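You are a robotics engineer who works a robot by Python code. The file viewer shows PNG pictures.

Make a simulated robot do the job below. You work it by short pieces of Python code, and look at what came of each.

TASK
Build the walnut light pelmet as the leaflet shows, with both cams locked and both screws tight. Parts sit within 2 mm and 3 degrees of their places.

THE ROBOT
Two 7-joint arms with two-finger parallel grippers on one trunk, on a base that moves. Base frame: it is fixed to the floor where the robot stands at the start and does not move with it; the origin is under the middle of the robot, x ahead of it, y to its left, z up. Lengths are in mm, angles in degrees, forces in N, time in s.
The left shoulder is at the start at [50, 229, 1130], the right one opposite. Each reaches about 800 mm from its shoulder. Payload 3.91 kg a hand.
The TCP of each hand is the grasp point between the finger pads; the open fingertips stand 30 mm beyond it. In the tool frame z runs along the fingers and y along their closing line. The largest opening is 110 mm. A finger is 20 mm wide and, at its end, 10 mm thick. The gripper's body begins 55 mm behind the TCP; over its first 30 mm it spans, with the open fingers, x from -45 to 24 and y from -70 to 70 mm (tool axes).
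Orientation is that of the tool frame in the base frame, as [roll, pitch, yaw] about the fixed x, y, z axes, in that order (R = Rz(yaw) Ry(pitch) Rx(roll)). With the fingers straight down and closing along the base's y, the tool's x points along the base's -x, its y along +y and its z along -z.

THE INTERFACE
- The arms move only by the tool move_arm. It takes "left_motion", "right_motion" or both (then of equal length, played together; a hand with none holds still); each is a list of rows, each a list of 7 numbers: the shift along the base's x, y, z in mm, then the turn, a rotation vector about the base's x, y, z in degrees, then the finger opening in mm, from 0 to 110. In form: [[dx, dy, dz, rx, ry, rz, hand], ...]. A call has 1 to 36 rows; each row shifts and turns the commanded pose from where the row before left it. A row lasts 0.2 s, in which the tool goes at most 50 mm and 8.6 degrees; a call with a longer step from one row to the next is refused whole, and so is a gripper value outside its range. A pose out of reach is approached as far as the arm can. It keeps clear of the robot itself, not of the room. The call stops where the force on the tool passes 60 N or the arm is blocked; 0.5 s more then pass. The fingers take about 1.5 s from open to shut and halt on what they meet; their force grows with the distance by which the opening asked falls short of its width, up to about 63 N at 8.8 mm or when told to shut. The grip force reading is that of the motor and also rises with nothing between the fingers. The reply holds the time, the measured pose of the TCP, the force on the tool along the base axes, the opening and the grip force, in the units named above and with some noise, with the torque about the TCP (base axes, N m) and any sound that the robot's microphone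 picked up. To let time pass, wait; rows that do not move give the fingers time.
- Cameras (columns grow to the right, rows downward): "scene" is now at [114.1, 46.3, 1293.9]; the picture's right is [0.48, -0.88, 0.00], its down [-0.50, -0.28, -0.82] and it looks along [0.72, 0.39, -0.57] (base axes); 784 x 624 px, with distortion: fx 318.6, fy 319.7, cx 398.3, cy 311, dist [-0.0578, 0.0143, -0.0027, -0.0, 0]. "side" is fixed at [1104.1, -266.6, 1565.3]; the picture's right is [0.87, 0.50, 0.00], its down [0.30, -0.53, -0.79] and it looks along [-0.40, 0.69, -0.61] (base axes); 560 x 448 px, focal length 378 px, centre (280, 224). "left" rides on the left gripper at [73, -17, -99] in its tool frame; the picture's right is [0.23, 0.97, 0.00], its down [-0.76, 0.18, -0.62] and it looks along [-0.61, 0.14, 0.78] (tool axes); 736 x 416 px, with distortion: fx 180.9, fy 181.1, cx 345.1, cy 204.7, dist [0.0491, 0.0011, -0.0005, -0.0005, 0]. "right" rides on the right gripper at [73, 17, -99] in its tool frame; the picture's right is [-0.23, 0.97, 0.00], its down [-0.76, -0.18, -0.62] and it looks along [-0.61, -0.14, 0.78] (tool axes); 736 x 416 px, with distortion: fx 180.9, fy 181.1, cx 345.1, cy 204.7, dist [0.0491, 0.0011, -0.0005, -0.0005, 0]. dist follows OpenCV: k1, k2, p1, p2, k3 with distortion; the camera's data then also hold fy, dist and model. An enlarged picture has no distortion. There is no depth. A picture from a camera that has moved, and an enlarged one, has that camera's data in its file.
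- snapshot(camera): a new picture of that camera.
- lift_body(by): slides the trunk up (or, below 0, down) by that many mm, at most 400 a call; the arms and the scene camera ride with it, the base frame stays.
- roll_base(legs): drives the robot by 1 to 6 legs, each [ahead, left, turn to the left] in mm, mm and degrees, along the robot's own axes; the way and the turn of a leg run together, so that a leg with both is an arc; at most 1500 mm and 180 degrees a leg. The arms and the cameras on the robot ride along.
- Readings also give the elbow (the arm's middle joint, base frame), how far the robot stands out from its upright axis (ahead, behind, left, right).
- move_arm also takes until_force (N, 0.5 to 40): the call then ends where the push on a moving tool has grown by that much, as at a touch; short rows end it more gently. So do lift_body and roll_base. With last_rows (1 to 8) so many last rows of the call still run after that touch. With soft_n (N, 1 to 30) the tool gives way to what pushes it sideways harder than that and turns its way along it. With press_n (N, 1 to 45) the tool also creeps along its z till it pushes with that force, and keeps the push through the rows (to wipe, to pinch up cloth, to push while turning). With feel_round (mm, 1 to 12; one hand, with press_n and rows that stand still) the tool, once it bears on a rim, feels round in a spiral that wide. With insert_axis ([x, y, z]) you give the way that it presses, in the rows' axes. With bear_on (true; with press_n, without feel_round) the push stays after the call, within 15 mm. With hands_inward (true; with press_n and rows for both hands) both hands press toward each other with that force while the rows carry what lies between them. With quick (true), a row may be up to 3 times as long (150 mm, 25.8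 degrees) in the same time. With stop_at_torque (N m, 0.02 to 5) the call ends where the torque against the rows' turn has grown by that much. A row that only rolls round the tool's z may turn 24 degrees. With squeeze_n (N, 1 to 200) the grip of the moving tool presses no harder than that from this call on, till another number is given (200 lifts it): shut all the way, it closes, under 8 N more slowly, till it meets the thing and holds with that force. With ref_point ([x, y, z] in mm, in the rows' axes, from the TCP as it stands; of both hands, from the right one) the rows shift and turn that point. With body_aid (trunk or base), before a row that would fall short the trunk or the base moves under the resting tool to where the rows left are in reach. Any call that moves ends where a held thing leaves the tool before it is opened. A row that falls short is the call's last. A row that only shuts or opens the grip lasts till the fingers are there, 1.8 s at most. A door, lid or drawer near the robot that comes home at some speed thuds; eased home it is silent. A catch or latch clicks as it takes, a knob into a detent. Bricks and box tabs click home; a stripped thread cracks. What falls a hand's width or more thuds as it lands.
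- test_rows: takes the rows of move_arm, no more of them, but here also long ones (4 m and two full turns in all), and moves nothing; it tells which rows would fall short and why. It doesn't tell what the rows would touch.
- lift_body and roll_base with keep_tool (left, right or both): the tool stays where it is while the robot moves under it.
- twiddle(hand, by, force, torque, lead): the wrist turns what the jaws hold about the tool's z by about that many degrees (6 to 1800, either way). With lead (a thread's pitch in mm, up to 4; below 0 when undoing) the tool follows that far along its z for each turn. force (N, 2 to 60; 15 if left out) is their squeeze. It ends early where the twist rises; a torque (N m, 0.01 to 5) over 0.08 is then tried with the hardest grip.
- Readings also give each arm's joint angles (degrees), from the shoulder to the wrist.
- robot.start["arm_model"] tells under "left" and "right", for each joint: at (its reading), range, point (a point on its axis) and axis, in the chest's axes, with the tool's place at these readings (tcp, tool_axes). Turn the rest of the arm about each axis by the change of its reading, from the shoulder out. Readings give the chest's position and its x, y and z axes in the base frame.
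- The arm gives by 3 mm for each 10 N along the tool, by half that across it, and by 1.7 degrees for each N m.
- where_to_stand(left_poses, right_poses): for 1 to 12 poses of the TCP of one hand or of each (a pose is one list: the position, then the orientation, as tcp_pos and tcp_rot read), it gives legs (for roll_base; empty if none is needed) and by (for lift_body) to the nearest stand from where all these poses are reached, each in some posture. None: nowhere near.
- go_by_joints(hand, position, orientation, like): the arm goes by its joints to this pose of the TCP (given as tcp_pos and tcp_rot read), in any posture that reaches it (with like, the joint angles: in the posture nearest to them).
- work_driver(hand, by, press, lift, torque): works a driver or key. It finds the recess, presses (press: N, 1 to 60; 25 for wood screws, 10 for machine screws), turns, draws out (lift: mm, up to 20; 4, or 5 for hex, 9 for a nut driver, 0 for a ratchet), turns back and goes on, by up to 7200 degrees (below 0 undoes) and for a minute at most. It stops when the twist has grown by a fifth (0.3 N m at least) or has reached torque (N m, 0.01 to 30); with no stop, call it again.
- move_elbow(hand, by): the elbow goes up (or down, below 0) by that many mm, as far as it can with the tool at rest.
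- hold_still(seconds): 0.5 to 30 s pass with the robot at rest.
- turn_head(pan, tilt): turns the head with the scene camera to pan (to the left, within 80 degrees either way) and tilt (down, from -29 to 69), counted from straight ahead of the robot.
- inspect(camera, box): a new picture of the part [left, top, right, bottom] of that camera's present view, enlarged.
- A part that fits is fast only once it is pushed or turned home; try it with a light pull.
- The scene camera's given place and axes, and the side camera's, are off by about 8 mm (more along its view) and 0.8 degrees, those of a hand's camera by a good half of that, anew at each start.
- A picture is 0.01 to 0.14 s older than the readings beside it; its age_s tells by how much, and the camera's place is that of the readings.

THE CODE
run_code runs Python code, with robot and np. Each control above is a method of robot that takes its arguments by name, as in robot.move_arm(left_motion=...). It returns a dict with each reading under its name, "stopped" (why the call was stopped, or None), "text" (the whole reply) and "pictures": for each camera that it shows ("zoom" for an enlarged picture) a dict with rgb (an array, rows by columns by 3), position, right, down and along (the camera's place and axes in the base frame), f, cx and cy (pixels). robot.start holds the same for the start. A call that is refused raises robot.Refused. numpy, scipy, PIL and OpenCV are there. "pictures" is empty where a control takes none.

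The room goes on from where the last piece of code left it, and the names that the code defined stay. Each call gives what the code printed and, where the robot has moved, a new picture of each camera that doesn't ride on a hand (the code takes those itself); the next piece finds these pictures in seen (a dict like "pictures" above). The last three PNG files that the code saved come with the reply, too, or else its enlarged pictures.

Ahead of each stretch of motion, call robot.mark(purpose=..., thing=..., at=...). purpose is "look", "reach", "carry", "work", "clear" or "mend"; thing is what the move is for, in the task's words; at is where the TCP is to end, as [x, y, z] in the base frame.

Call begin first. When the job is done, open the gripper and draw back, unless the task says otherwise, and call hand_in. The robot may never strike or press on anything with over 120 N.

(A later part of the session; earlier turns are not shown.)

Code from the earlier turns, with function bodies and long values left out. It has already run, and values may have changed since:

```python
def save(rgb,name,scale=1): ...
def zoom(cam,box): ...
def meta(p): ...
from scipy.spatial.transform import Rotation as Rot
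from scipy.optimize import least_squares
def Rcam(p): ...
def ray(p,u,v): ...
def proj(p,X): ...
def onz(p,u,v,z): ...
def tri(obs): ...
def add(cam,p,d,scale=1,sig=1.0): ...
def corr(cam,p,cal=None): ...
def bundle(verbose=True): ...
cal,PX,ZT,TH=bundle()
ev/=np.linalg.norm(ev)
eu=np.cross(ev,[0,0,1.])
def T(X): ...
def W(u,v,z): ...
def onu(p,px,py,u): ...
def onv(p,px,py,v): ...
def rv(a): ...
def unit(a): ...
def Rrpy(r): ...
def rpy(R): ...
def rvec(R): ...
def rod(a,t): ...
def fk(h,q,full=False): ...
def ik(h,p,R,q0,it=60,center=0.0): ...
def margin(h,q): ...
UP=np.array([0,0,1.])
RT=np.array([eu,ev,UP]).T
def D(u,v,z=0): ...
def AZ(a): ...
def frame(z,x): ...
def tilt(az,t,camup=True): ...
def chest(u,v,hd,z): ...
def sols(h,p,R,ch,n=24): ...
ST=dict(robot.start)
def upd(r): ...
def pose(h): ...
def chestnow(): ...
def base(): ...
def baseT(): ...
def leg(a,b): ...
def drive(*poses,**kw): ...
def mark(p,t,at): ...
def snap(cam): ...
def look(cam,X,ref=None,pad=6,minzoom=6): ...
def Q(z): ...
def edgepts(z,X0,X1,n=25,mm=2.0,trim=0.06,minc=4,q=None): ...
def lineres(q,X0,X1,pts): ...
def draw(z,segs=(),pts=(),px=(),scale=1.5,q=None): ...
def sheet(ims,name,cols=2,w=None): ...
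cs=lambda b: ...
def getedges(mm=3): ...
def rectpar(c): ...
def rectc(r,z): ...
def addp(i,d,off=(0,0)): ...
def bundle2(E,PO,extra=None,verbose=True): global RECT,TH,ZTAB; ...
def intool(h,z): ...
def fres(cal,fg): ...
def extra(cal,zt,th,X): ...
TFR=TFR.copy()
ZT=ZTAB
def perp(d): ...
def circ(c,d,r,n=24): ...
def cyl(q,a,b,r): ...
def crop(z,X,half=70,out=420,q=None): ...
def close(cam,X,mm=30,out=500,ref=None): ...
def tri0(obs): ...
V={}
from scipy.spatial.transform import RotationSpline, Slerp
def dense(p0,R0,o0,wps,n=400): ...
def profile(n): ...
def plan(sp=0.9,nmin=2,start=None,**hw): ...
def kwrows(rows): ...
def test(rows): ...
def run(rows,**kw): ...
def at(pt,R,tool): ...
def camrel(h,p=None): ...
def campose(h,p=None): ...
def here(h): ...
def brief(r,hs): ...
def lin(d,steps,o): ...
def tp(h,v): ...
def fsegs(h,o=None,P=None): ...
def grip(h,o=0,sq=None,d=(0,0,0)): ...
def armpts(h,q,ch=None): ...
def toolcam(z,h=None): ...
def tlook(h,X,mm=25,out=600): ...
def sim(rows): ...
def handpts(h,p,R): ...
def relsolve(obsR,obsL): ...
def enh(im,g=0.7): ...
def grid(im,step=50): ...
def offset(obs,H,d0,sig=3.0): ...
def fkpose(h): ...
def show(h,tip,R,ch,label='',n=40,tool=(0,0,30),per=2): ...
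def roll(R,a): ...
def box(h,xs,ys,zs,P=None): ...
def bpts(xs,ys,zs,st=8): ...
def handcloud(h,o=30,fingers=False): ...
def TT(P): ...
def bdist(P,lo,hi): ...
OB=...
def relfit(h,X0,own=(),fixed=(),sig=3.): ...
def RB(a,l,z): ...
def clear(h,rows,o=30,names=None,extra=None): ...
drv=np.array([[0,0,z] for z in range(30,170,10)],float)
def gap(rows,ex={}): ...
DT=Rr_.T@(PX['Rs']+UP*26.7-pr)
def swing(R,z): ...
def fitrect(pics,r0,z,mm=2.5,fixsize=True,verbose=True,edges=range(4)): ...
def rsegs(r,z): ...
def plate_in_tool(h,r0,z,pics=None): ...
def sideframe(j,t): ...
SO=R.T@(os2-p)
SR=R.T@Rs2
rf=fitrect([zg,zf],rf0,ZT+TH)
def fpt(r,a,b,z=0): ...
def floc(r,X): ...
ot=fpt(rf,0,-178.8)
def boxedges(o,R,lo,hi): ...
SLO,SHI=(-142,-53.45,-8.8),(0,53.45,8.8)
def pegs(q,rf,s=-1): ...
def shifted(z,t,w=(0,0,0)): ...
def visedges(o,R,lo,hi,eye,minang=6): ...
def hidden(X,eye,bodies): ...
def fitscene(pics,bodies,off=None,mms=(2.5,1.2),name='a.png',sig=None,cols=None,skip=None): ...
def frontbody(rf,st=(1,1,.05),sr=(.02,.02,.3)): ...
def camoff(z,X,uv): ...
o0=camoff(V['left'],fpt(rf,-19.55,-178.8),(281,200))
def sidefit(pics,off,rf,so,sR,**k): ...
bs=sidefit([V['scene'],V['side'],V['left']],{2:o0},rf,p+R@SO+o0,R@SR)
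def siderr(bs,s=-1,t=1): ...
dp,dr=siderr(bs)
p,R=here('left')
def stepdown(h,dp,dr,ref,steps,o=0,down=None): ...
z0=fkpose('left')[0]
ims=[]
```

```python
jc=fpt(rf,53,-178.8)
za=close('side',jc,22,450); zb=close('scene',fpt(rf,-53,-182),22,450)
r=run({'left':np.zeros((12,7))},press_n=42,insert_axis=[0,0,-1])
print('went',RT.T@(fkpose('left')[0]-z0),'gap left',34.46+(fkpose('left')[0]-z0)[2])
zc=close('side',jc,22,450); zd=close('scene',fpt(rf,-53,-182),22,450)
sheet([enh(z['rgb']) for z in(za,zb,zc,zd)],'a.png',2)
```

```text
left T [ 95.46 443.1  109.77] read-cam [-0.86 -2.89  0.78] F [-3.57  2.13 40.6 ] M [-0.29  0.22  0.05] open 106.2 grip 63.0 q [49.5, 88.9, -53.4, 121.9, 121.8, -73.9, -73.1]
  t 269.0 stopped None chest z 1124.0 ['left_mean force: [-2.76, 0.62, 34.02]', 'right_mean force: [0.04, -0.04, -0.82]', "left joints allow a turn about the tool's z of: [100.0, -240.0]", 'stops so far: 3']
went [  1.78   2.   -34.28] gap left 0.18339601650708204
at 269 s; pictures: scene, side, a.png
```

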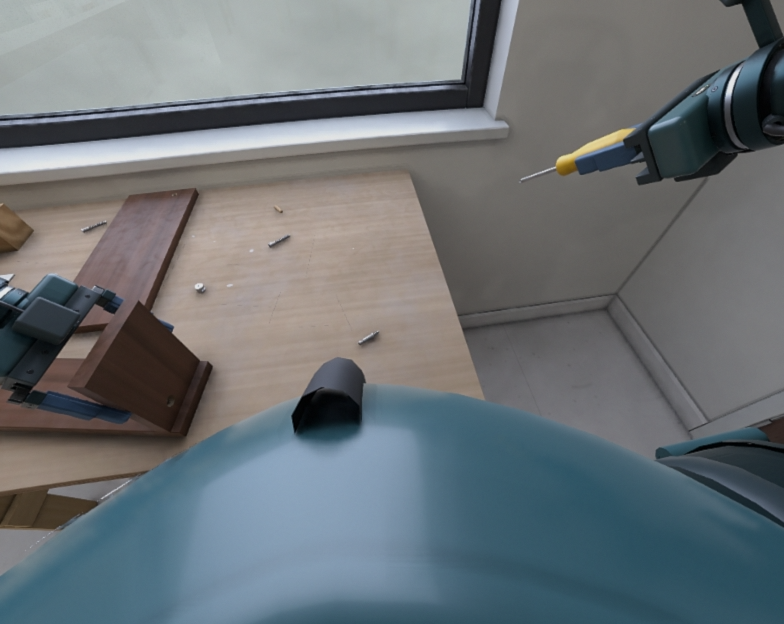

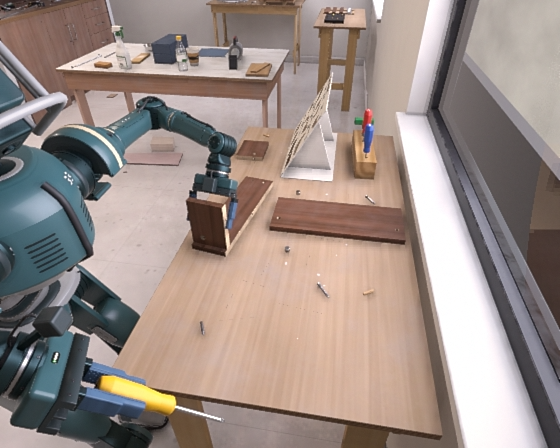

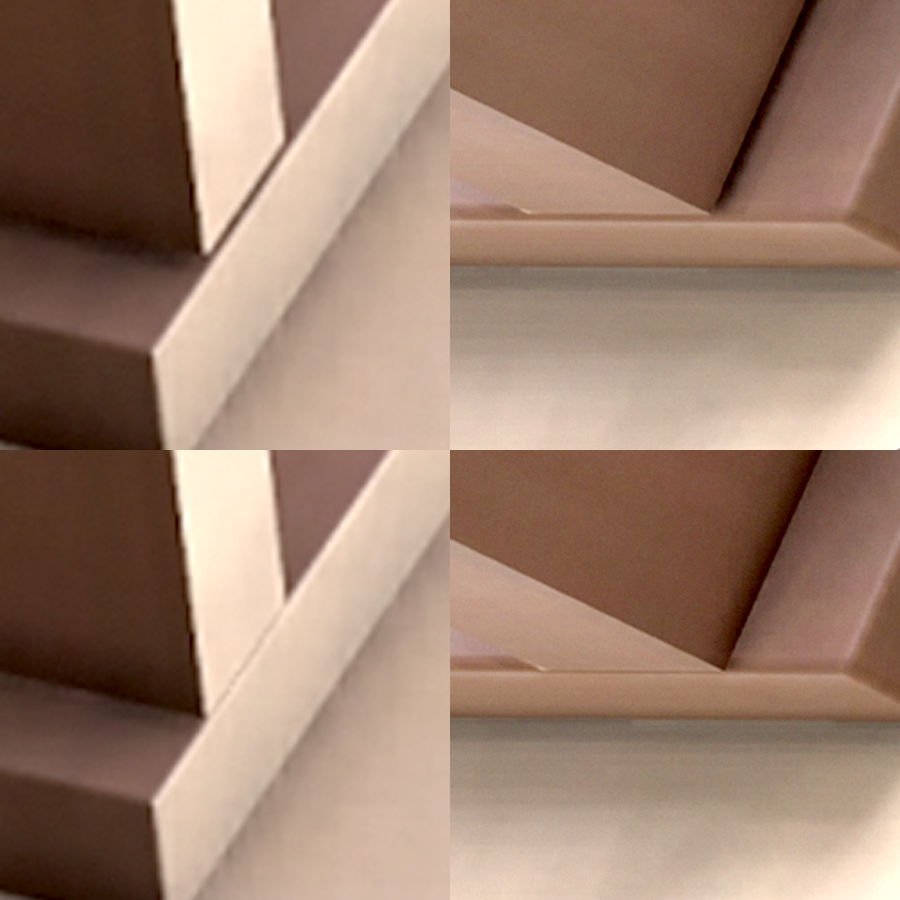

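```python
mark('clear','end piece',W(180,520,190))
r=run({'left':np.r_[lin(UP,[3,3,2,1.2],0),np.zeros((2,7))]})
zc=close('scene',W(308,449,8),16,600); zc2=close('side',W(308,449,8),16,600)
sheet([grid(enh(zc['rgb'])),grid(enh(zc2['rgb']))],'a.png')
```

```text
left T [ 95.55 442.98 109.74] read-cam [-0.9  -2.9   0.91] F [-1.41  1.62 18.4 ] M [-0.21 -0.02  0.01] open 106.2 grip 63.1 q [49.4, 89.0, -53.2, 122.2, 121.8, -73.9, -72.8]
  t 270.3 stopped None chest z 1124.3 ['left_mean force: [-1.54, 0.78, 18.15]', 'right_mean force: [-0.1, 0.05, -0.54]', "left joints allow a turn about the tool's z of: [100.0, -240.0]", 'stops so far: 3']
at 270 s; pictures: scene, side, a.png
```

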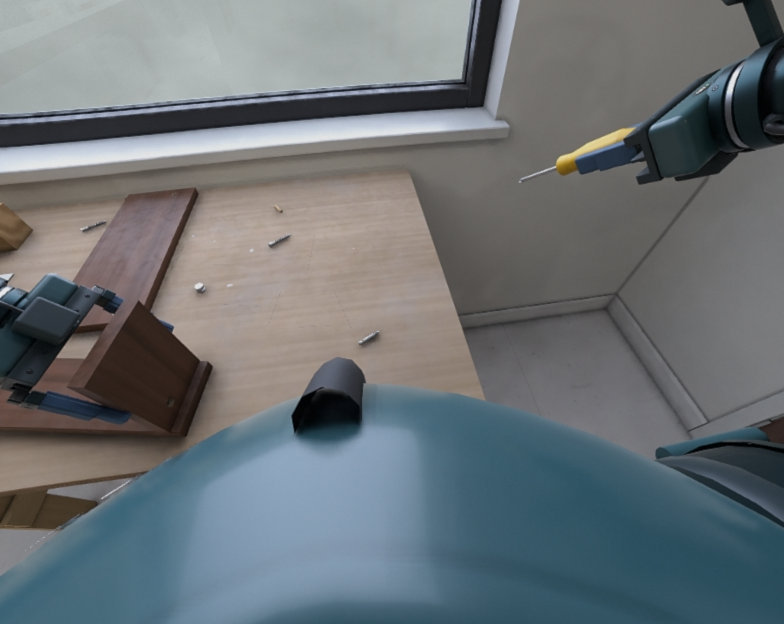

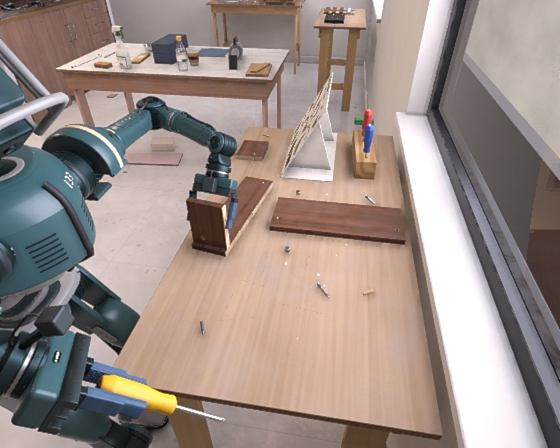

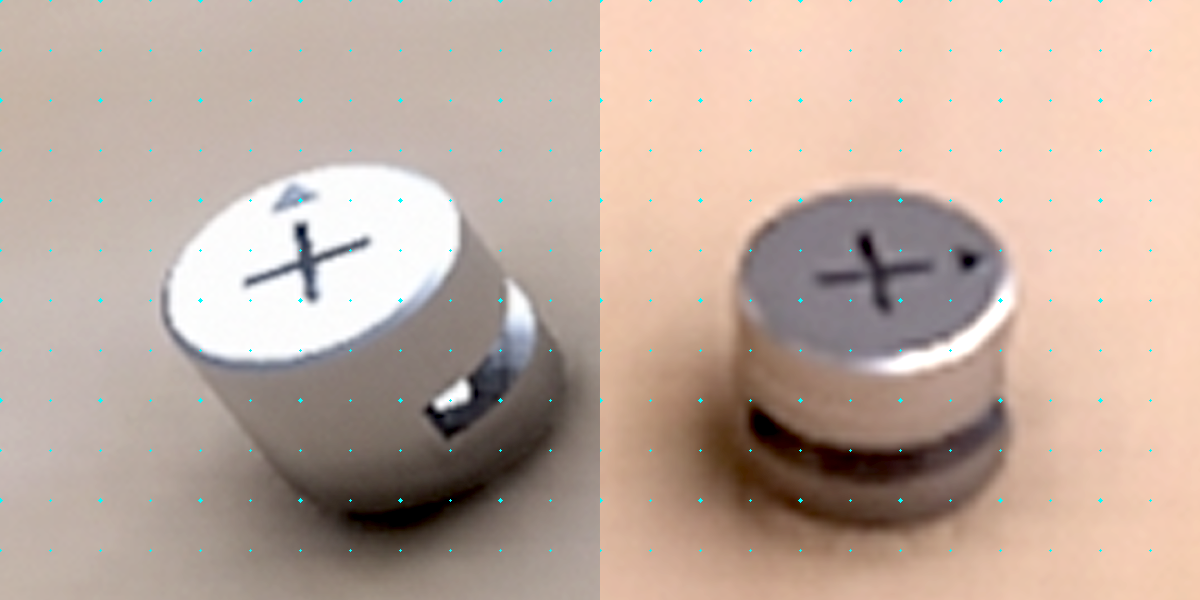

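```python
r=run({'left':np.r_[lin(UP,[3,2.5,1.7],0),np.zeros((2,7))]})
assert abs(r['left_ft_force'][2])<5
r=run({'left':np.array([[0,0,0,0,0,0,110.]])})
X,e=tri0([(zc,307,263),(zc2,275,272)]); print(T(X),e)
def azof(d): return float(np.degrees(np.arctan2(d@ev,d@eu)))
CH=12.6
ct=(onz(Q(zc),307,263,ZT+CH)+onz(Q(zc2),275,272,ZT+CH))/2
a1=azof(onz(Q(zc),294,197,ZT+CH)-onz(Q(zc),307,263,ZT+CH)); a2=azof(onz(Q(zc2),368,260,ZT+CH)-onz(Q(zc2),275,272,ZT+CH)); print(T(ct),a1,a2)
caz=(a1+a2)/2; Rcp=tilt(caz,40,False); pre=at(ct+UP*18,Rcp,(10,0,30))
p,R=here('left'); Rm=Slerp([0,1],Rot.from_matrix([R,Rcp]))
out=p+AZ(80)*45+UP*35
wps=[(out,R,110),(W(200,520,200),Rm(0.35).as_matrix(),80),(pre+UP*60,Rcp,32),(pre,Rcp,28)]
rows=plan(left=wps); t=test(rows)
def clearb(h,rows,bodies,o=None,extra=None):
    out=[]
    for (p,R),x in zip(sim(rows)[h],rows[h]):
        hc=handcloud(h,max(x[6],5) if o is None else o,True); hc=hc if extra is None else np.vstack([hc,extra]); P=p+hc@R.T
        d={k:bdist((P-b['o'])@b['R'],b['lo'],b['hi']) for k,b in bodies.items()}; d['tab']=bdist(TT(P),*OB['table']); k=min(d,key=d.get); out.append('%s%d'%(k[0],d[k]))
    print(' '.join(out))
ASM={'front':frontbody(rf),'side':dict(o=fpt(rf,0,-178.8),R=sideframe(-UP,AZ(np.degrees(rf[2]))),lo=SLO,hi=SHI)}
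TOPB=dict(o=W(441.3,607.5,TH),R=np.array([AZ(-0.65),AZ(89.35),UP]).T,lo=(-200,-80,-TH),hi=(200,80,0))
clearb('left',rows,dict(ASM,lid=TOPB))
```

```text
left T [ 93.85 442.44 109.97] read-cam [ 0.54 -2.47  0.78] F [ 2.  -1.2 -1.8] M [-0.2  -0.18 -0.03] open 106.2 grip 62.9 q [49.5, 89.1, -53.0, 122.5, 121.7, -74.0, -72.5]
  t 271.4 stopped None chest z 1122.9 ['left_mean force: [2.14, 0.44, -1.11]', 'right_mean force: [0.08, 0.24, -0.82]', "left joints allow a turn about the tool's z of: [100.0, -240.0]", 'stops so far: 3']
  left T [ 95.54 441.56 110.27] read-cam [-0.73 -0.79 -0.61] F [0.07 0.72 0.4 ] M [ 0.03  0.02 -0.03] open 109.9 grip 0.1 q [49.6, 88.6, -52.9, 122.5, 121.1, -74.7, -71.5]
  t 272.2 stopped None chest z 1123.0 ['left_mean force: [0.24, 0.62, -0.11]', 'right_mean force: [-0.02, -0.38, -0.39]', "left joints allow a turn about the tool's z of: [100.0, -240.0]", 'stops so far: 3']
[306.92 446.64  11.77] [0.1, 0.1]
[306.51 445.89  12.6 ] 19.07010559257706 19.87581146998567
test(22 rows): every row is in reach
s0 s9 s30 s31 s34 s38 s42 s45 s53 s60 s62 s64 s54 s49 s34 s11 s-6 s-7 s5 s14 s14 s13
at 272 s; pictures: scene, side
```

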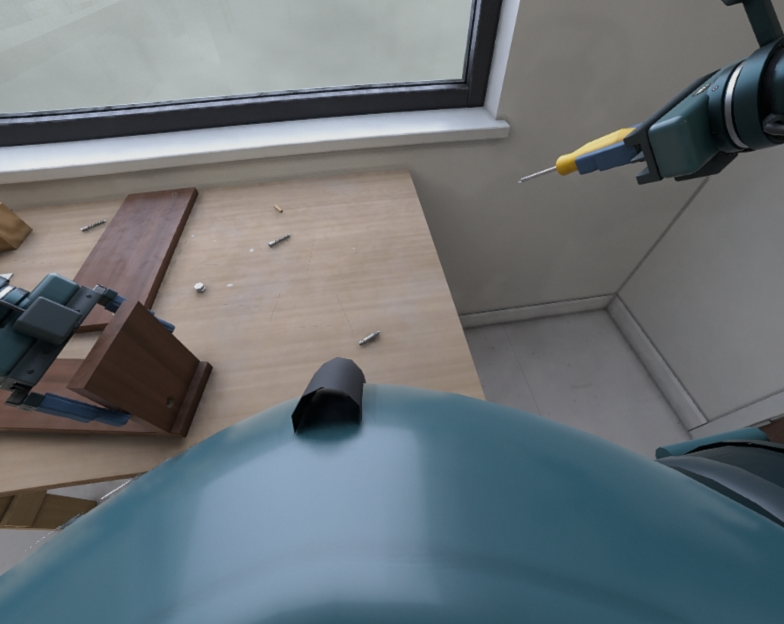

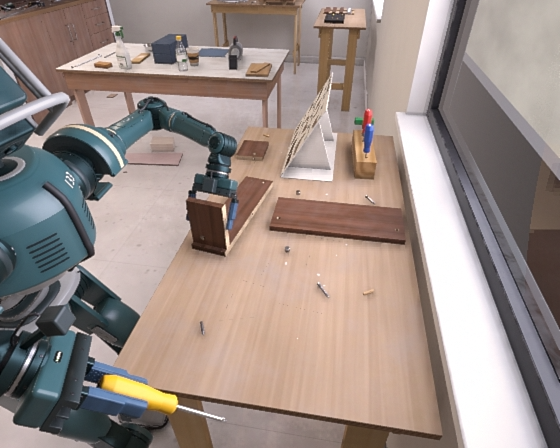

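```python
def armclear(h,q,ch,bodies):
    c,Rc=ch; p,R,P,A=fk(h,q,True); sh,el,wr=[c+Rc@P[i] for i in(1,3,5)]; t=np.linspace(0,1,14)[:,None]
    pts=np.r_[sh+(el-sh)*t,el+(wr-el)*t]; rad=np.r_[np.full(14,62.),np.linspace(62,42,14)]; best=1e9
    for b in list(bodies.values())+[dict(o=TFR,R=RT,lo=OB['table'][0],hi=OB['table'][1])]:
        Pl=(pts-b['o'])@b['R']; d=np.linalg.norm(np.maximum(np.maximum(np.array(b['lo'])-Pl,Pl-np.array(b['hi'])),0),axis=1)-rad; best=min(best,d.min())
    return best
def handclear(h,p,R,bodies,o=20,fingers=False):
    P=p+handcloud(h,o,fingers)@R.T
    return min([bdist((P-b['o'])@b['R'],b['lo'],b['hi']) for b in bodies.values()]+[bdist(TT(P),*OB['table'])])
def best(h,p,R,ch,bodies,br=-1,n=14):
    s=[x for x in sols(h,p,R,ch,n) if x[1][1]<95 and (br==0 or np.sign(x[1][5])==br)]
    if not s: return None
    m,q,el=s[0]; return 'm%d arm%d %s el%s'%(m,armclear(h,q,ch,bodies),np.round(q).astype(int).tolist(),np.round(T(el)).astype(int).tolist())
dI=AZ(np.degrees(rf[2])+90); HOLE=fpt(rf,-19.6,-187.6,24.1)
def camposes(caz,th,psi,dI,up=False):
    Rp_=tilt(caz+psi,th,up); F0=np.array([-UP,AZ(caz),np.cross(-UP,AZ(caz))]).T; F1=np.array([dI,-UP,np.cross(dI,-UP)]).T
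    return Rp_,F1@F0.T@Rp_
Bd=dict(ASM,lid=TOPB)
for th,psi in((25,0),(30,30),(40,45),(45,60)):
    Rp_,Ri_=camposes(caz,th,psi,dI); pp=at(ct-UP*6,Rp_,(10,0,30)); pi_=at(HOLE,Ri_,(10,0,30))
    print(th,psi,'pick hand%d'%handclear('left',pp,Rp_,Bd),best('left',pp,Rp_,chestnow(),Bd),'| ins hand%d'%handclear('left',pi_,Ri_,Bd))
    for st in((-221,157,0),(-330,100,0),(-420,60,15),(-330,-30,35)): print('     ',st,best('left',pi_,Ri_,chest(*st,1123),Bd))
```

```text
25 0 pick hand22 m34 arm29 [69, 54, -76, 104, 54, -81, 70] el[13, 629, 216] | ins hand29
      (-221, 157, 0) m2 arm55 [100, 9, -134, 127, 90, -113, 17] el[135, 423, 321]
      (-330, 100, 0) m0 arm51 [4, -23, -6, 113, -87, -91, -121] el[-238, 208, -1]
      (-420, 60, 15) m7 arm62 [30, -16, -17, 79, -70, -96, -111] el[-250, 250, 34]
      (-330, -30, 35) m16 arm83 [94, 3, -125, 83, 47, -99, -46] el[-167, 366, 291]
30 30 pick hand62 m18 arm47 [107, 39, -129, 101, 69, -72, 116] el[71, 572, 344] | ins hand24
      (-221, 157, 0) m1 arm61 [100, 7, -137, 136, 79, -114, 50] el[136, 409, 323]
      (-330, 100, 0) m8 arm68 [4, 7, -24, 124, -60, -107, -87] el[-240, 358, -24]
      (-420, 60, 15) m12 arm88 [92, 18, -121, 93, 40, -102, -14] el[-161, 448, 280]
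      (-330, -30, 35) m25 arm80 [30, 4, -42, 96, -37, -90, -84] el[-289, 288, 20]
40 45 pick hand37 m16 arm15 [86, 38, -103, 96, 53, -98, 126] el[84, 564, 261] | ins hand23
      (-221, 157, 0) None
      (-330, 100, 0) m9 arm96 [2, 21, -28, 133, -44, -105, -67] el[-254, 432, -10]
      (-420, 60, 15) m18 arm104 [89, 28, -116, 104, 26, -96, -4] el[-193, 493, 269]
      (-330, -30, 35) m33 arm103 [28, 13, -42, 105, -23, -81, -72] el[-324, 324, 21]
45 60 pick hand24 m13 arm58 [104, 21, -133, 86, 78, -89, 144] el[117, 487, 339] | ins hand12
      (-221, 157, 0) None
      (-330, 100, 0) m7 arm101 [-19, -15, -5, 137, -53, -57, -79] el[-357, 247, -7]
      (-420, 60, 15) m28 arm101 [31, 28, -50, 110, -25, -87, -41] el[-315, 460, 47]
      (-330, -30, 35) m34 arm101 [46, 33, -70, 109, -13, -75, -34] el[-346, 428, 102]
at 272 s; pictures: none, as the robot has not moved
```

```python
def rectfor(hole_uv,az,a=-19.55,b=-178.8):
    c,s=np.cos(np.radians(az)),np.sin(np.radians(az)); r=RECT['front'].copy(); r[0]=hole_uv[0]-(a*c-b*s); r[1]=hole_uv[1]-(a*s+b*c); r[2]=np.radians(az); return r
rlock=rectfor((16,486),-30); print([np.round(T(x)[:2]).tolist() for x in rectc(rlock,ZT)])
Hl=fpt(rlock,-19.6,-187.6,24.1); dl_=AZ(60)
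Rdr=frame(dl_,UP); pdr=at(Hl,Rdr,DT)
Rho=sideframe(-UP,AZ(-30))@SR.T; pho=fpt(rlock,0,-178.8)-Rho@SO-UP*25
Rp_,Ri_=camposes(caz,34,36,dI); pi_=at(HOLE,Ri_,(10,0,30)); pp=at(ct-UP*6,Rp_,(10,0,30))
print('pick hand%d'%handclear('left',pp,Rp_,Bd),best('left',pp,Rp_,chestnow(),Bd))
for st in((-400,200,10),(-440,150,15),(-470,200,15),(-420,120,25),(-480,280,5),(-430,330,0)):
    for zc_ in(1123,):
        ch=chest(*st,zc_); print(st,zc_); print('   ins ',best('left',pi_,Ri_,ch,Bd)); print('   hold',best('left',pho,Rho,ch,{})); print('   drv ',best('right',pdr,Rdr,ch,{},br=1))
```

```text
[[176.0, 830.0], [268.0, 777.0], [68.0, 432.0], [-23.0, 485.0]]
pick hand52 m13 arm-1 [69, 43, -78, 100, 42, -101, 107] el[54, 586, 201]
(-400, 200, 10) 1123
   ins  m6 arm71 [95, 3, -123, 97, 54, -109, 7] el[-85, 490, 299]
   hold m5 arm162 [63, 38, -51, 74, 99, -109, -93] el[-192, 649, 178]
   drv  m24 arm89 [39, 29, -93, 120, 127, 42, 92] el[-114, -119, 65]
(-440, 150, 15) 1123
   ins  m13 arm95 [93, 5, -121, 87, 46, -102, -5] el[-153, 473, 286]
   hold m12 arm199 [86, 26, -89, 42, 119, -103, -116] el[-204, 572, 261]
   drv  m0 arm127 [-18, -23, -21, 112, -131, 37, -73] el[-432, 46, 7]
(-470, 200, 15) 1123
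   ins  m10 arm93 [39, -12, -46, 74, -44, -102, -64] el[-268, 409, 57]
   hold m4 arm188 [78, 14, -61, 32, 94, -110, -114] el[-204, 566, 231]
   drv  m29 arm112 [46, 36, -91, 115, 126, 39, 103] el[-138, -118, 98]
(-420, 120, 25) 1123
   ins  m18 arm95 [97, -4, -126, 85, 49, -93, -6] el[-176, 443, 306]
   hold None
   drv  m28 arm80 [25, 26, -73, 115, 129, 42, 79] el[-115, -119, 23]
(-480, 280, 5) 1123
   ins  m7 arm87 [88, -5, -117, 71, 50, -108, -7] el[-141, 493, 262]
   hold m0 arm199 [100, -22, 121, 58, -98, -104, -155] el[-152, 436, 324]
   drv  m29 arm127 [10, 27, -46, 114, -134, 11, -20] el[-337, -66, 7]
(-430, 330, 0) 1123
   ins  m3 arm88 [28, -20, -39, 80, -65, -111, -65] el[-233, 441, 35]
   hold m25 arm177 [72, 43, -70, 85, 111, -90, -80] el[-150, 757, 216]
   drv  m22 arm127 [-6, 23, -33, 122, -106, 23, -55] el[-393, -12, -7]
at 272 s; pictures: none, as the robot has not moved
```

```python
Rcp,Rins=camposes(caz,30,30,dI); pre=at(ct+UP*45,Rcp,(10,0,30))
p,R=here('left'); Rm=Slerp([0,1],Rot.from_matrix([R,Rcp])); out=p+AZ(80)*45+UP*35
rows=plan(left=[(out,R,110),(W(240,510,200),Rm(0.4).as_matrix(),80),(pre+UP*45+D(10,5),Rcp,32),(pre,Rcp,28)]); t=test(rows); clearb('left',rows,Bd)
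assert 'every row' in t
mark('reach','cam',pre-UP*51); r=run(rows); print('elbow',T(r['left_elbow']),'arm clear',armclear('left',ST['left_joint angles'],chestnow(),Bd))
c,Rc=chestnow(); qf,e=ik('left',Rc.T@(pre-UP*51-c),Rc.T@Rcp,ST['left_joint angles']); print(qf,armclear('left',qf,chestnow(),Bd))
z=close('left',ct+UP*10,40,700); V['left']=z; save(grid(draw(dict(z,rgb=enh(z['rgb'])),cyl(Q(z),ct-UP*CH,ct,7.5)+fsegs('left'),scale=1)),'a.png')
```

```text
test(26 rows): every row is in reach
s0 s9 s28 s26 s26 s27 s29 s32 s44 s56 s64 s74 s84 s84 s67 s49 s34 s28 s27 s31 s44 s64 s87 s80 t64 t57
  left T [303.2  441.27  87.34] read-cam [-2.03 -0.95  0.01] F [ 0.6  -0.66  0.8 ] M [0.01 0.01 0.01] open 28.2 grip 0.1 q [64.0, 43.1, -61.2, 102.1, 42.7, -107.6, 93.2]
  t 278.0 stopped None chest z 1123.1 ["left joints allow a turn about the tool's z of: [280.0, -90.0]", 'stops so far: 3']
elbow [ 45.74 587.38 187.15] arm clear 26.40583712343077
[  59.31   43.27  -63.62  100.55   38.95 -101.84   94.95] -3.5659420417520735
at 278 s; pictures: scene, side, a.png
```

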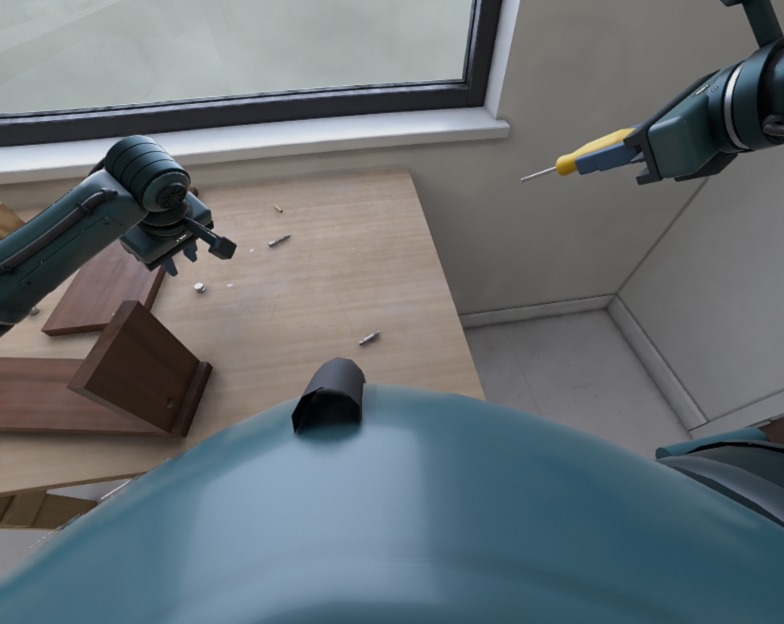

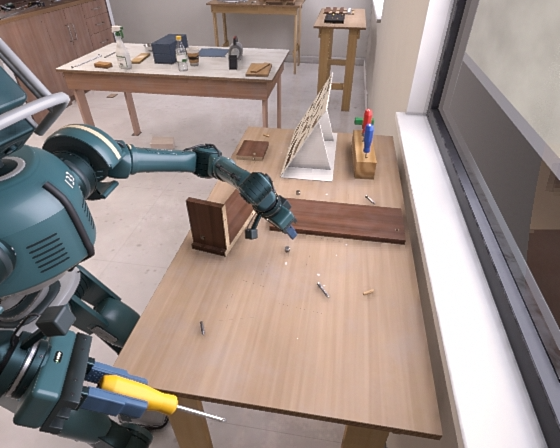

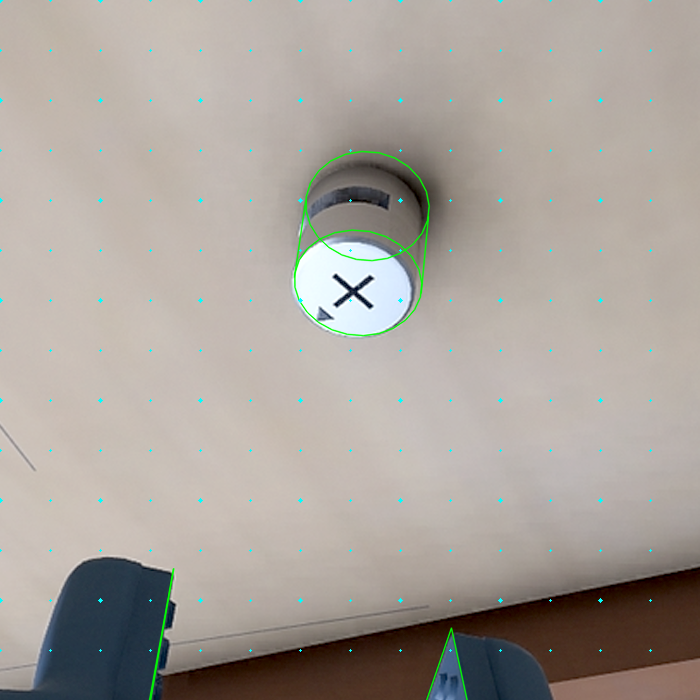

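```python
r=upd(robot.move_elbow(hand='left',by=110)); brief(r,['left']); print(T(r['left_elbow']))
CH=12.0; ct=(onz(Q(zc),307,263,ZT+CH)+onz(Q(zc2),275,272,ZT+CH))/2
p,R=here('left'); pa=(p+pose('left')[0])/2
tgt=at(ct+UP*6,Rcp,(10,0,30))
r=run(plan(sp=0.3,left=[(tgt+p-pa,Rcp,24)])); print('elbow',T(r['left_elbow']),'arm clear',armclear('left',ST['left_joint angles'],chestnow(),Bd))
ims=[]
for cam in('left','side','scene'):
    z=close(cam,ct+UP*5,25,600); V[cam]=z; ims.append(grid(draw(dict(z,rgb=enh(z['rgb'])),circ(ct,UP,7.5)+fsegs('left'),scale=1)))
sheet(ims,'a.png',3)
```

```text
left T [302.46 442.06  88.47] read-cam [-0.26 -2.13 -1.11] F [-1.05 -0.77 -0.4 ] M [-0.02 -0.03 -0.02] open 28.2 grip 0.0 q [94.1, 46.5, -100.8, 102.1, 62.3, -90.1, 106.8]
  t 279.4 stopped None chest z 1123.2 ['stops so far: 3']
[ 55.26 602.56 295.65]
  left T [302.23 441.47  48.68] read-cam [-1.89 -0.82  0.37] F [ 0.01 -0.54  0.7 ] M [ 0.02 -0.02 -0.01] open 23.7 grip 0.1 q [89.4, 46.1, -101.9, 101.3, 58.0, -86.7, 109.1]
  t 281.2 stopped None chest z 1123.2 ["left joints allow a turn about the tool's z of: [290.0, -70.0]", 'stops so far: 3']
elbow [ 53.73 601.65 277.15] arm clear 35.435835561025264
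at 281 s; pictures: scene, side, a.png
```

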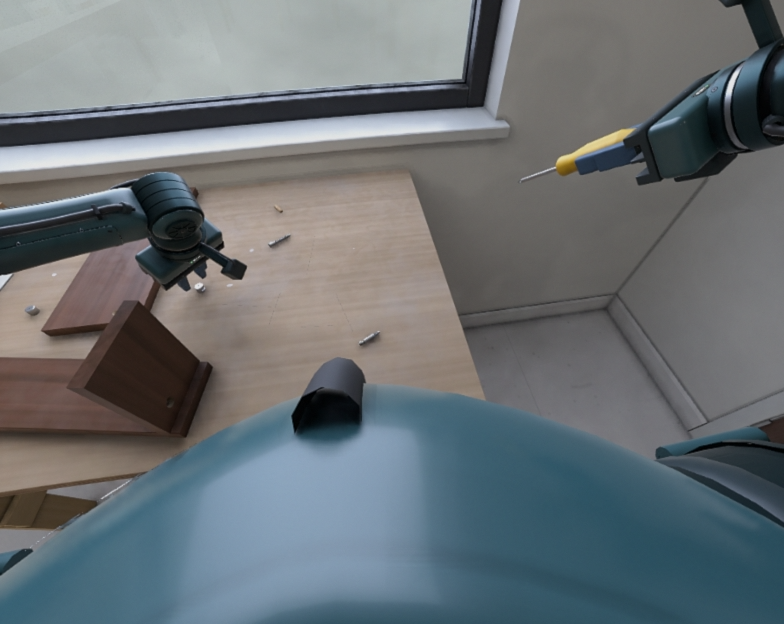

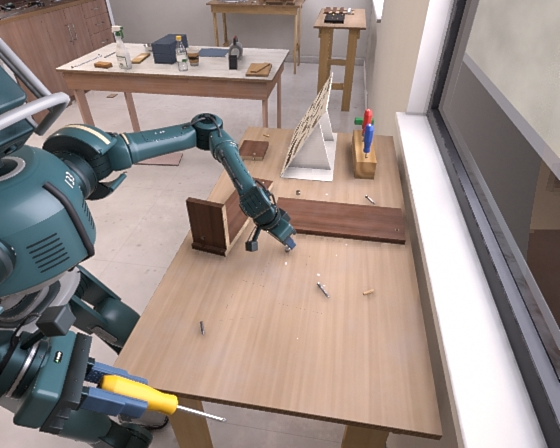

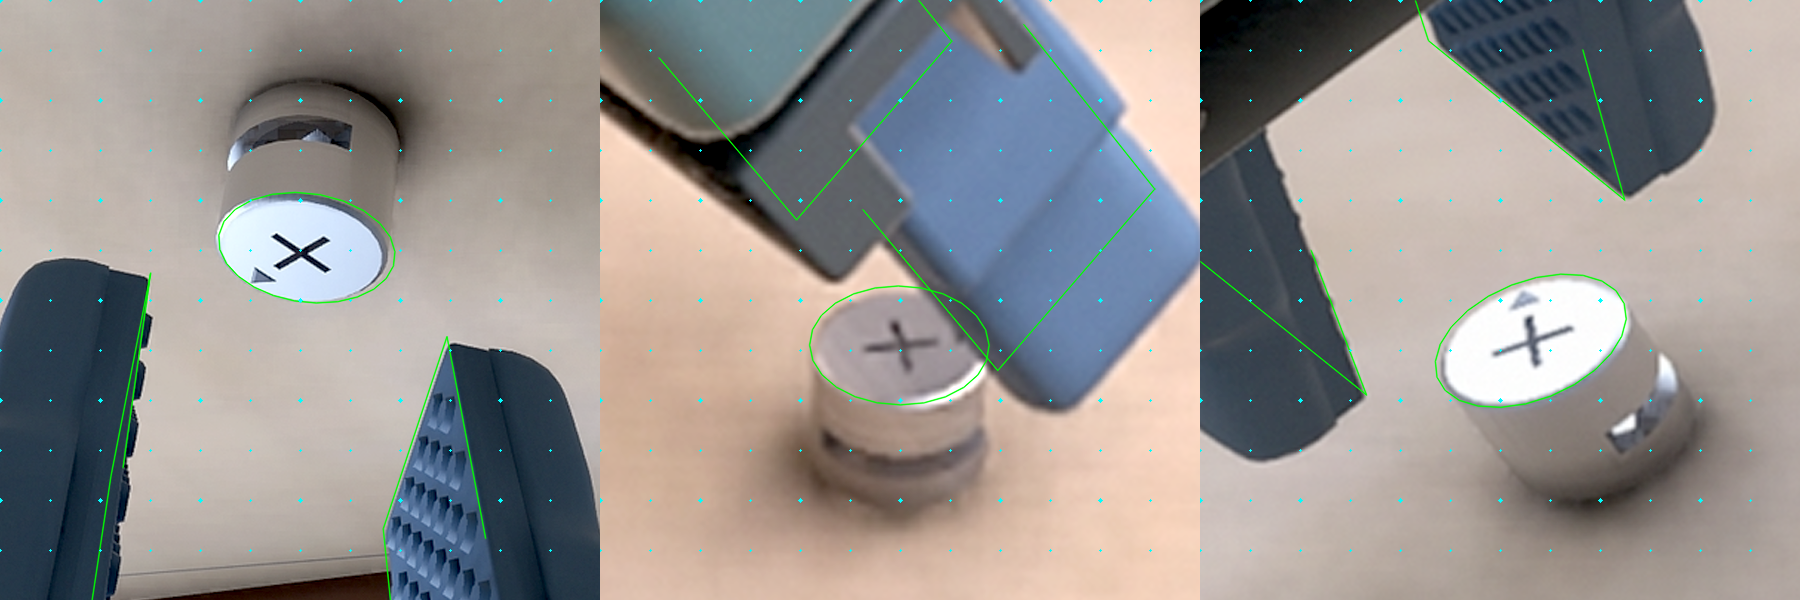

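```python
o=ST['left_opening']/2+0.8; p,R=here('left'); q=Q(V['scene'])
sy=1 if proj(q,tp('left',(10,o,30)))[0]>300 else -1
x=relfit('left',ct,own=[(V['left'],(301,253))],fixed=[(V['scene'],[((9.8,sy*o,29.7),(425,198)),((9.8,-sy*o,29.7),(165,395))],(333,341))])
cW=p+R@x; fin=at(cW-UP*5.8-AZ(caz+30)*0.7,Rcp,(10,0,30))
r=run(plan(sp=0.12,left=[(fin,Rcp,22)])); 
r=grip('left',0,30); p,R=here('left')
z,q=tlook('left',(8,0,28),20,600); V['left']=z
CT=Rcp.T@(cW-fin); CAX=R.T@(-UP); CAR=R.T@AZ(caz); print(CT,CAX)
z2=close('scene',ct,20,600)
sheet([grid(draw(dict(z,rgb=enh(z['rgb'])),circ(CT,CAX,7.5)+circ(CT+CAX*12,CAX,7.5),scale=1,q=q)),grid(draw(dict(z2,rgb=enh(z2['rgb'])),fsegs('left'),scale=1))],'a.png')
```

```text
in tool [12.14 -0.36 35.68] prior [12.59 -0.06 35.11] res [ 0.23 -0.35 -0.16 -0.46 -0.15 -0.1   0.19]
  left T [302.16 440.95  37.77] read-cam [-0.76 -0.61 -0.21] F [-0.83 -0.21  0.2 ] M [0.03 0.02 0.01] open 22.0 grip 0.1 q [88.2, 45.7, -102.3, 100.4, 57.3, -85.7, 108.8]
  t 282.3 stopped None chest z 1123.2 ["left joints allow a turn about the tool's z of: [290.0, -70.0]", 'stops so far: 3']
  left T [302.21 440.84  37.69] read-cam [-0.85 -0.59 -0.24] F [ 0.25 -0.74  0.5 ] M [ 0.01 -0.03  0.  ] open 12.9 grip 20.6 q [88.1, 45.6, -102.2, 100.4, 57.3, -85.7, 108.8]
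  t 283.4 stopped None chest z 1123.2 ['left_mean force: [0.1, -0.1, 0.05]', 'right_mean force: [0.07, 0.32, -0.37]', "left joints allow a turn about the tool's z of: [290.0, -70.0]", 'stops so far: 3']
[ 6.49 -0.   25.33] [ 0.5  -0.    0.87]
at 283 s; pictures: scene, side, a.png
```

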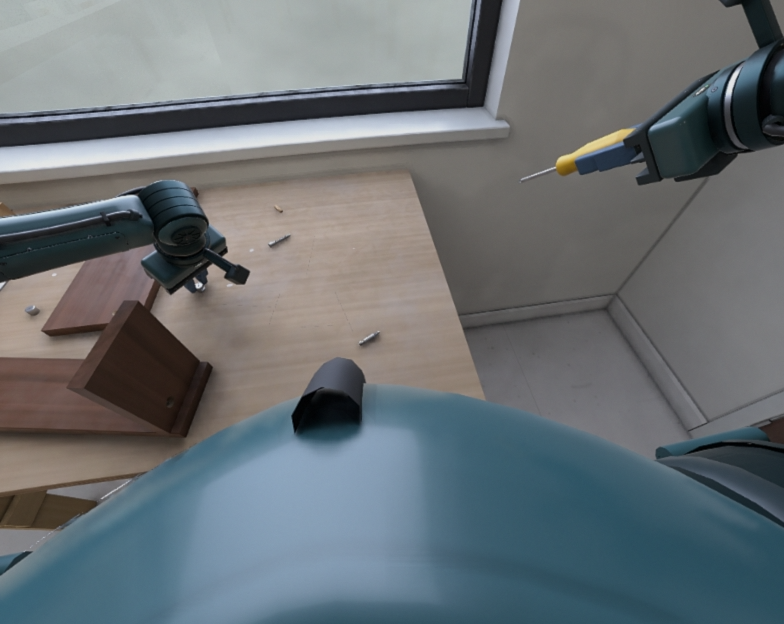

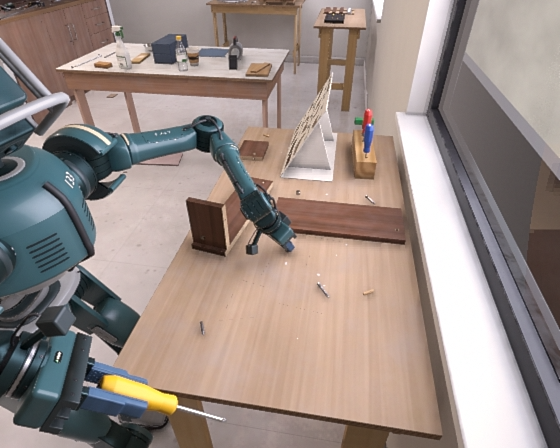

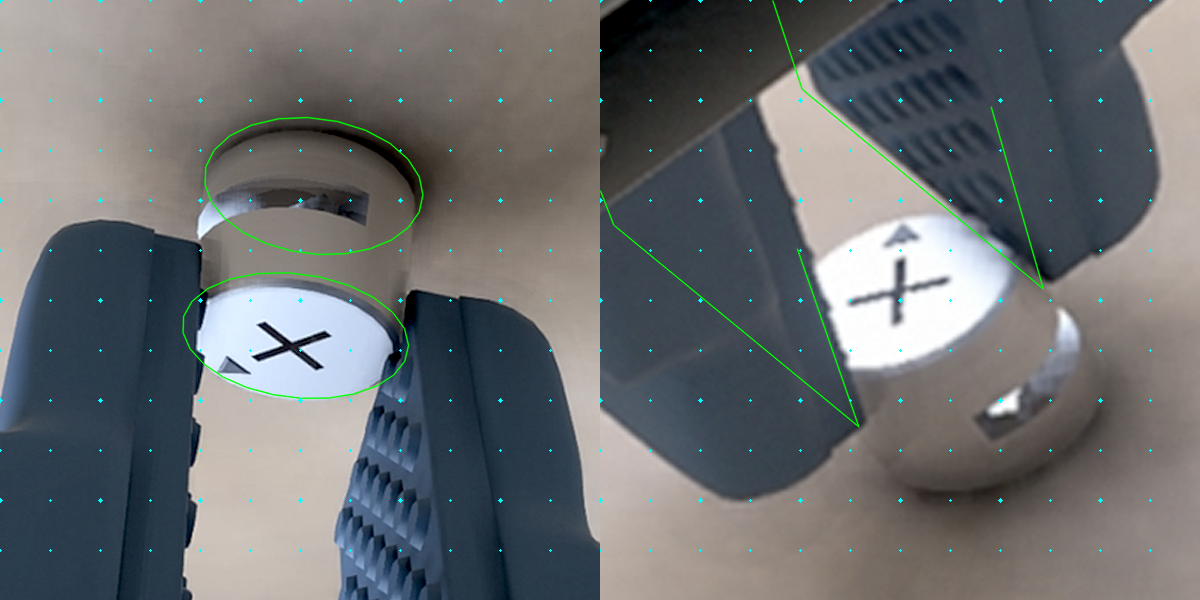

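```python
o=ST['left_opening']/2+0.8
CT=relfit('left',ct,own=[(z,(292,346))],fixed=[(z2,[((9.8,sy*o,29.7),(450,283)),((9.8,-sy*o,29.7),(258,425))],(298,291))]); CT[1]=0
print('bottom ahead of corner by',(CT+CAX*12-np.array([10,0,30]))@CAX)
def insR(dI): return np.array([dI,-UP,np.cross(dI,-UP)]).T@np.linalg.inv(np.array([CAX,CAR,np.cross(CAX,CAR)]).T)
Rins=Rot.from_matrix(insR(dI)).as_matrix()
p,R=here('left'); mid=RB(510,74,135); Rmid=rv([0,0,-22])@Rins
rows=plan(left=[(p+UP*60,R,0),(W(320,330,150),Slerp([0,1],Rot.from_matrix([R,Rmid]))(0.5).as_matrix(),0),(mid,Rmid,0)]); t=test(rows); clearb('left',rows,Bd,o=13); gap(rows,{'right':drv})
assert 'every row' in t
mark('carry','cam',at(HOLE,Rins,CT)); r=run(rows); print('elbow',T(r['left_elbow']))
b0=baseT(); b1=np.array([-400,70,22.])
for f in np.linspace(0,1,6):
    ch=chest(*(b0+(b1-b0)*f),1123); pp,RR=fk('left',ST['left_joint angles']); print(round(armclear('left',ST['left_joint angles'],ch,Bd)),round(handclear('left',ch[0]+ch[1]@pp,ch[1]@RR,Bd,13,True)))
```

```text
in tool [ 5.73  0.   25.81] prior [ 6.53  0.14 25.88] res [ 0.1  -0.12 -0.02 -0.16 -0.27 -0.05 -0.02]
bottom ahead of corner by 6.239066493407127
test(26 rows): every row is in reach
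t14 t37 t68 t72 t76 t80 t84 t88 t93 s97 s99 s102 s106 s110 t112 t112 t112 t111 t110 t109 t108 t107 t107 t106 t106 t106
gap [418, 416, 404, 388, 373, 358, 344, 331, 318, 306, 295, 282, 265, 249, 235, 224, 214, 208, 204, 198, 189, 179, 173, 169, 167, 167]
  left T [287.99 232.92 134.62] read-cam [ 1.12 -2.93 -0.67] F [-0.34  0.78 -0.5 ] M [ 0.01 -0.    0.01] open 12.4 grip 31.2 q [111.5, -2.3, -125.1, 96.2, 64.5, -100.6, -8.2]
  t 288.9 stopped None chest z 1122.9 ["left joints allow a turn about the tool's z of: [170.0, -190.0]", 'stops so far: 3']
elbow [121.23 360.84 384.15]
130 105
148 105
156 105
158 83
169 70
176 63
at 289 s; pictures: scene, side
```

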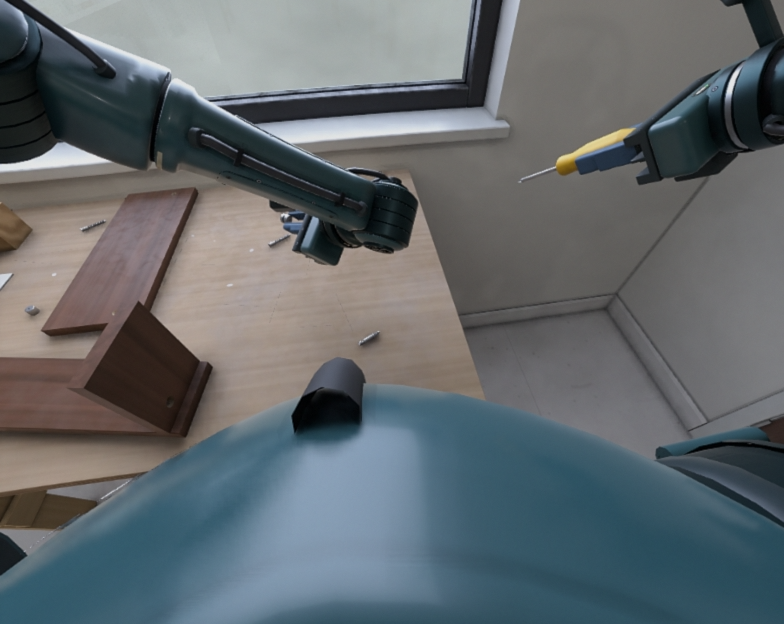

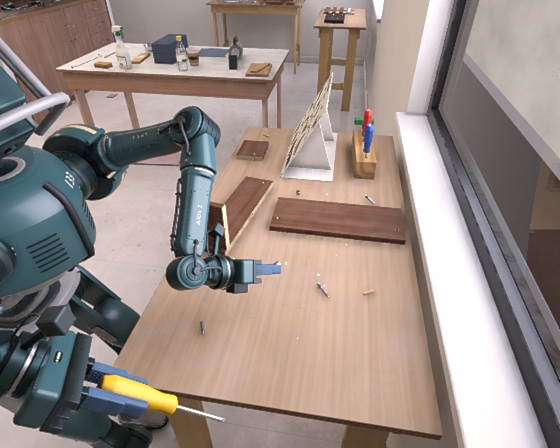

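```python
zh=close('scene',HOLE,18,500); za=close('scene',fpt(rf,0,-178,40),90,700)
bs=fitscene([za],{'side':dict(ASM['side'],st=(1,1,.1),sr=.5),'front':frontbody(rf)},name=None)
sdb=bs['side']; HOLE=sdb['o']+sdb['R']@[-24.1,-19.7,8.8]; dI=-sdb['R'][:,2]; dI=unit(dI*[1,1,0]); print(T(HOLE),azof(dI))
ims=[grid(draw(dict(zh,rgb=enh(zh['rgb'])),circ(HOLE,dI,7.5),scale=1))]
r=drive((-400,70,22))
Rins=Rot.from_matrix(insR(dI)).as_matrix(); CB=CT+CAX*12
pre=at(HOLE-dI*14,Rins,CB); rows=plan(sp=0.5,left=[(pre-dI*28+UP*12,Rins,0),(pre,Rins,0)]); t=test(rows); clearb('left',rows,Bd,o=13)
assert 'every row' in t
r=run(rows)
ims=[np.pad(ims[0],((0,100),(0,100),(0,0)))]
for cam in('left','side','scene'):
    z=close(cam,HOLE-dI*8,28,600); V[cam]=z; ims.append(grid(draw(dict(z,rgb=enh(z['rgb'])),circ(HOLE,dI,7.5)+cyl(Q(z),tp('left',CT),tp('left',CB),7.5),scale=1)))
sheet(ims,'a.png',2)
```

```text
edges 14 rms mm 0.16888094319209782
  side moved [-0.28  0.12  0.02  0.03  0.01  0.3 ] +- [0.52 0.53 0.1  0.11 0.15 0.18]
  front moved [ 0.2   0.   -0.    0.    0.   -0.19] +- [0.59 0.52 0.05 0.02 0.02 0.11]
  cams [[0.0, -0.0, -1.0]]
[ 69.8  417.73  41.69] 80.28465171771605
drive [[-194.  -51.   22.]] -> [-399.97   77.41   22.43] None
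test(8 rows): every row is in reach
s56 s54 s52 s50 t33 t24 f19 f16
  left T [ 57.05 367.14  49.72] read-cam [-0.55 -0.65 -1.46] F [-0.02  0.22  1.  ] M [ 0.01  0.03 -0.03] open 12.4 grip 30.0 q [101.0, -2.2, -133.5, 89.9, 56.7, -94.3, -4.2]
  t 292.8 stopped None chest z 1126.9 ["left joints allow a turn about the tool's z of: [170.0, -200.0]", 'stops so far: 3']
at 293 s; pictures: scene, side, a.png
```

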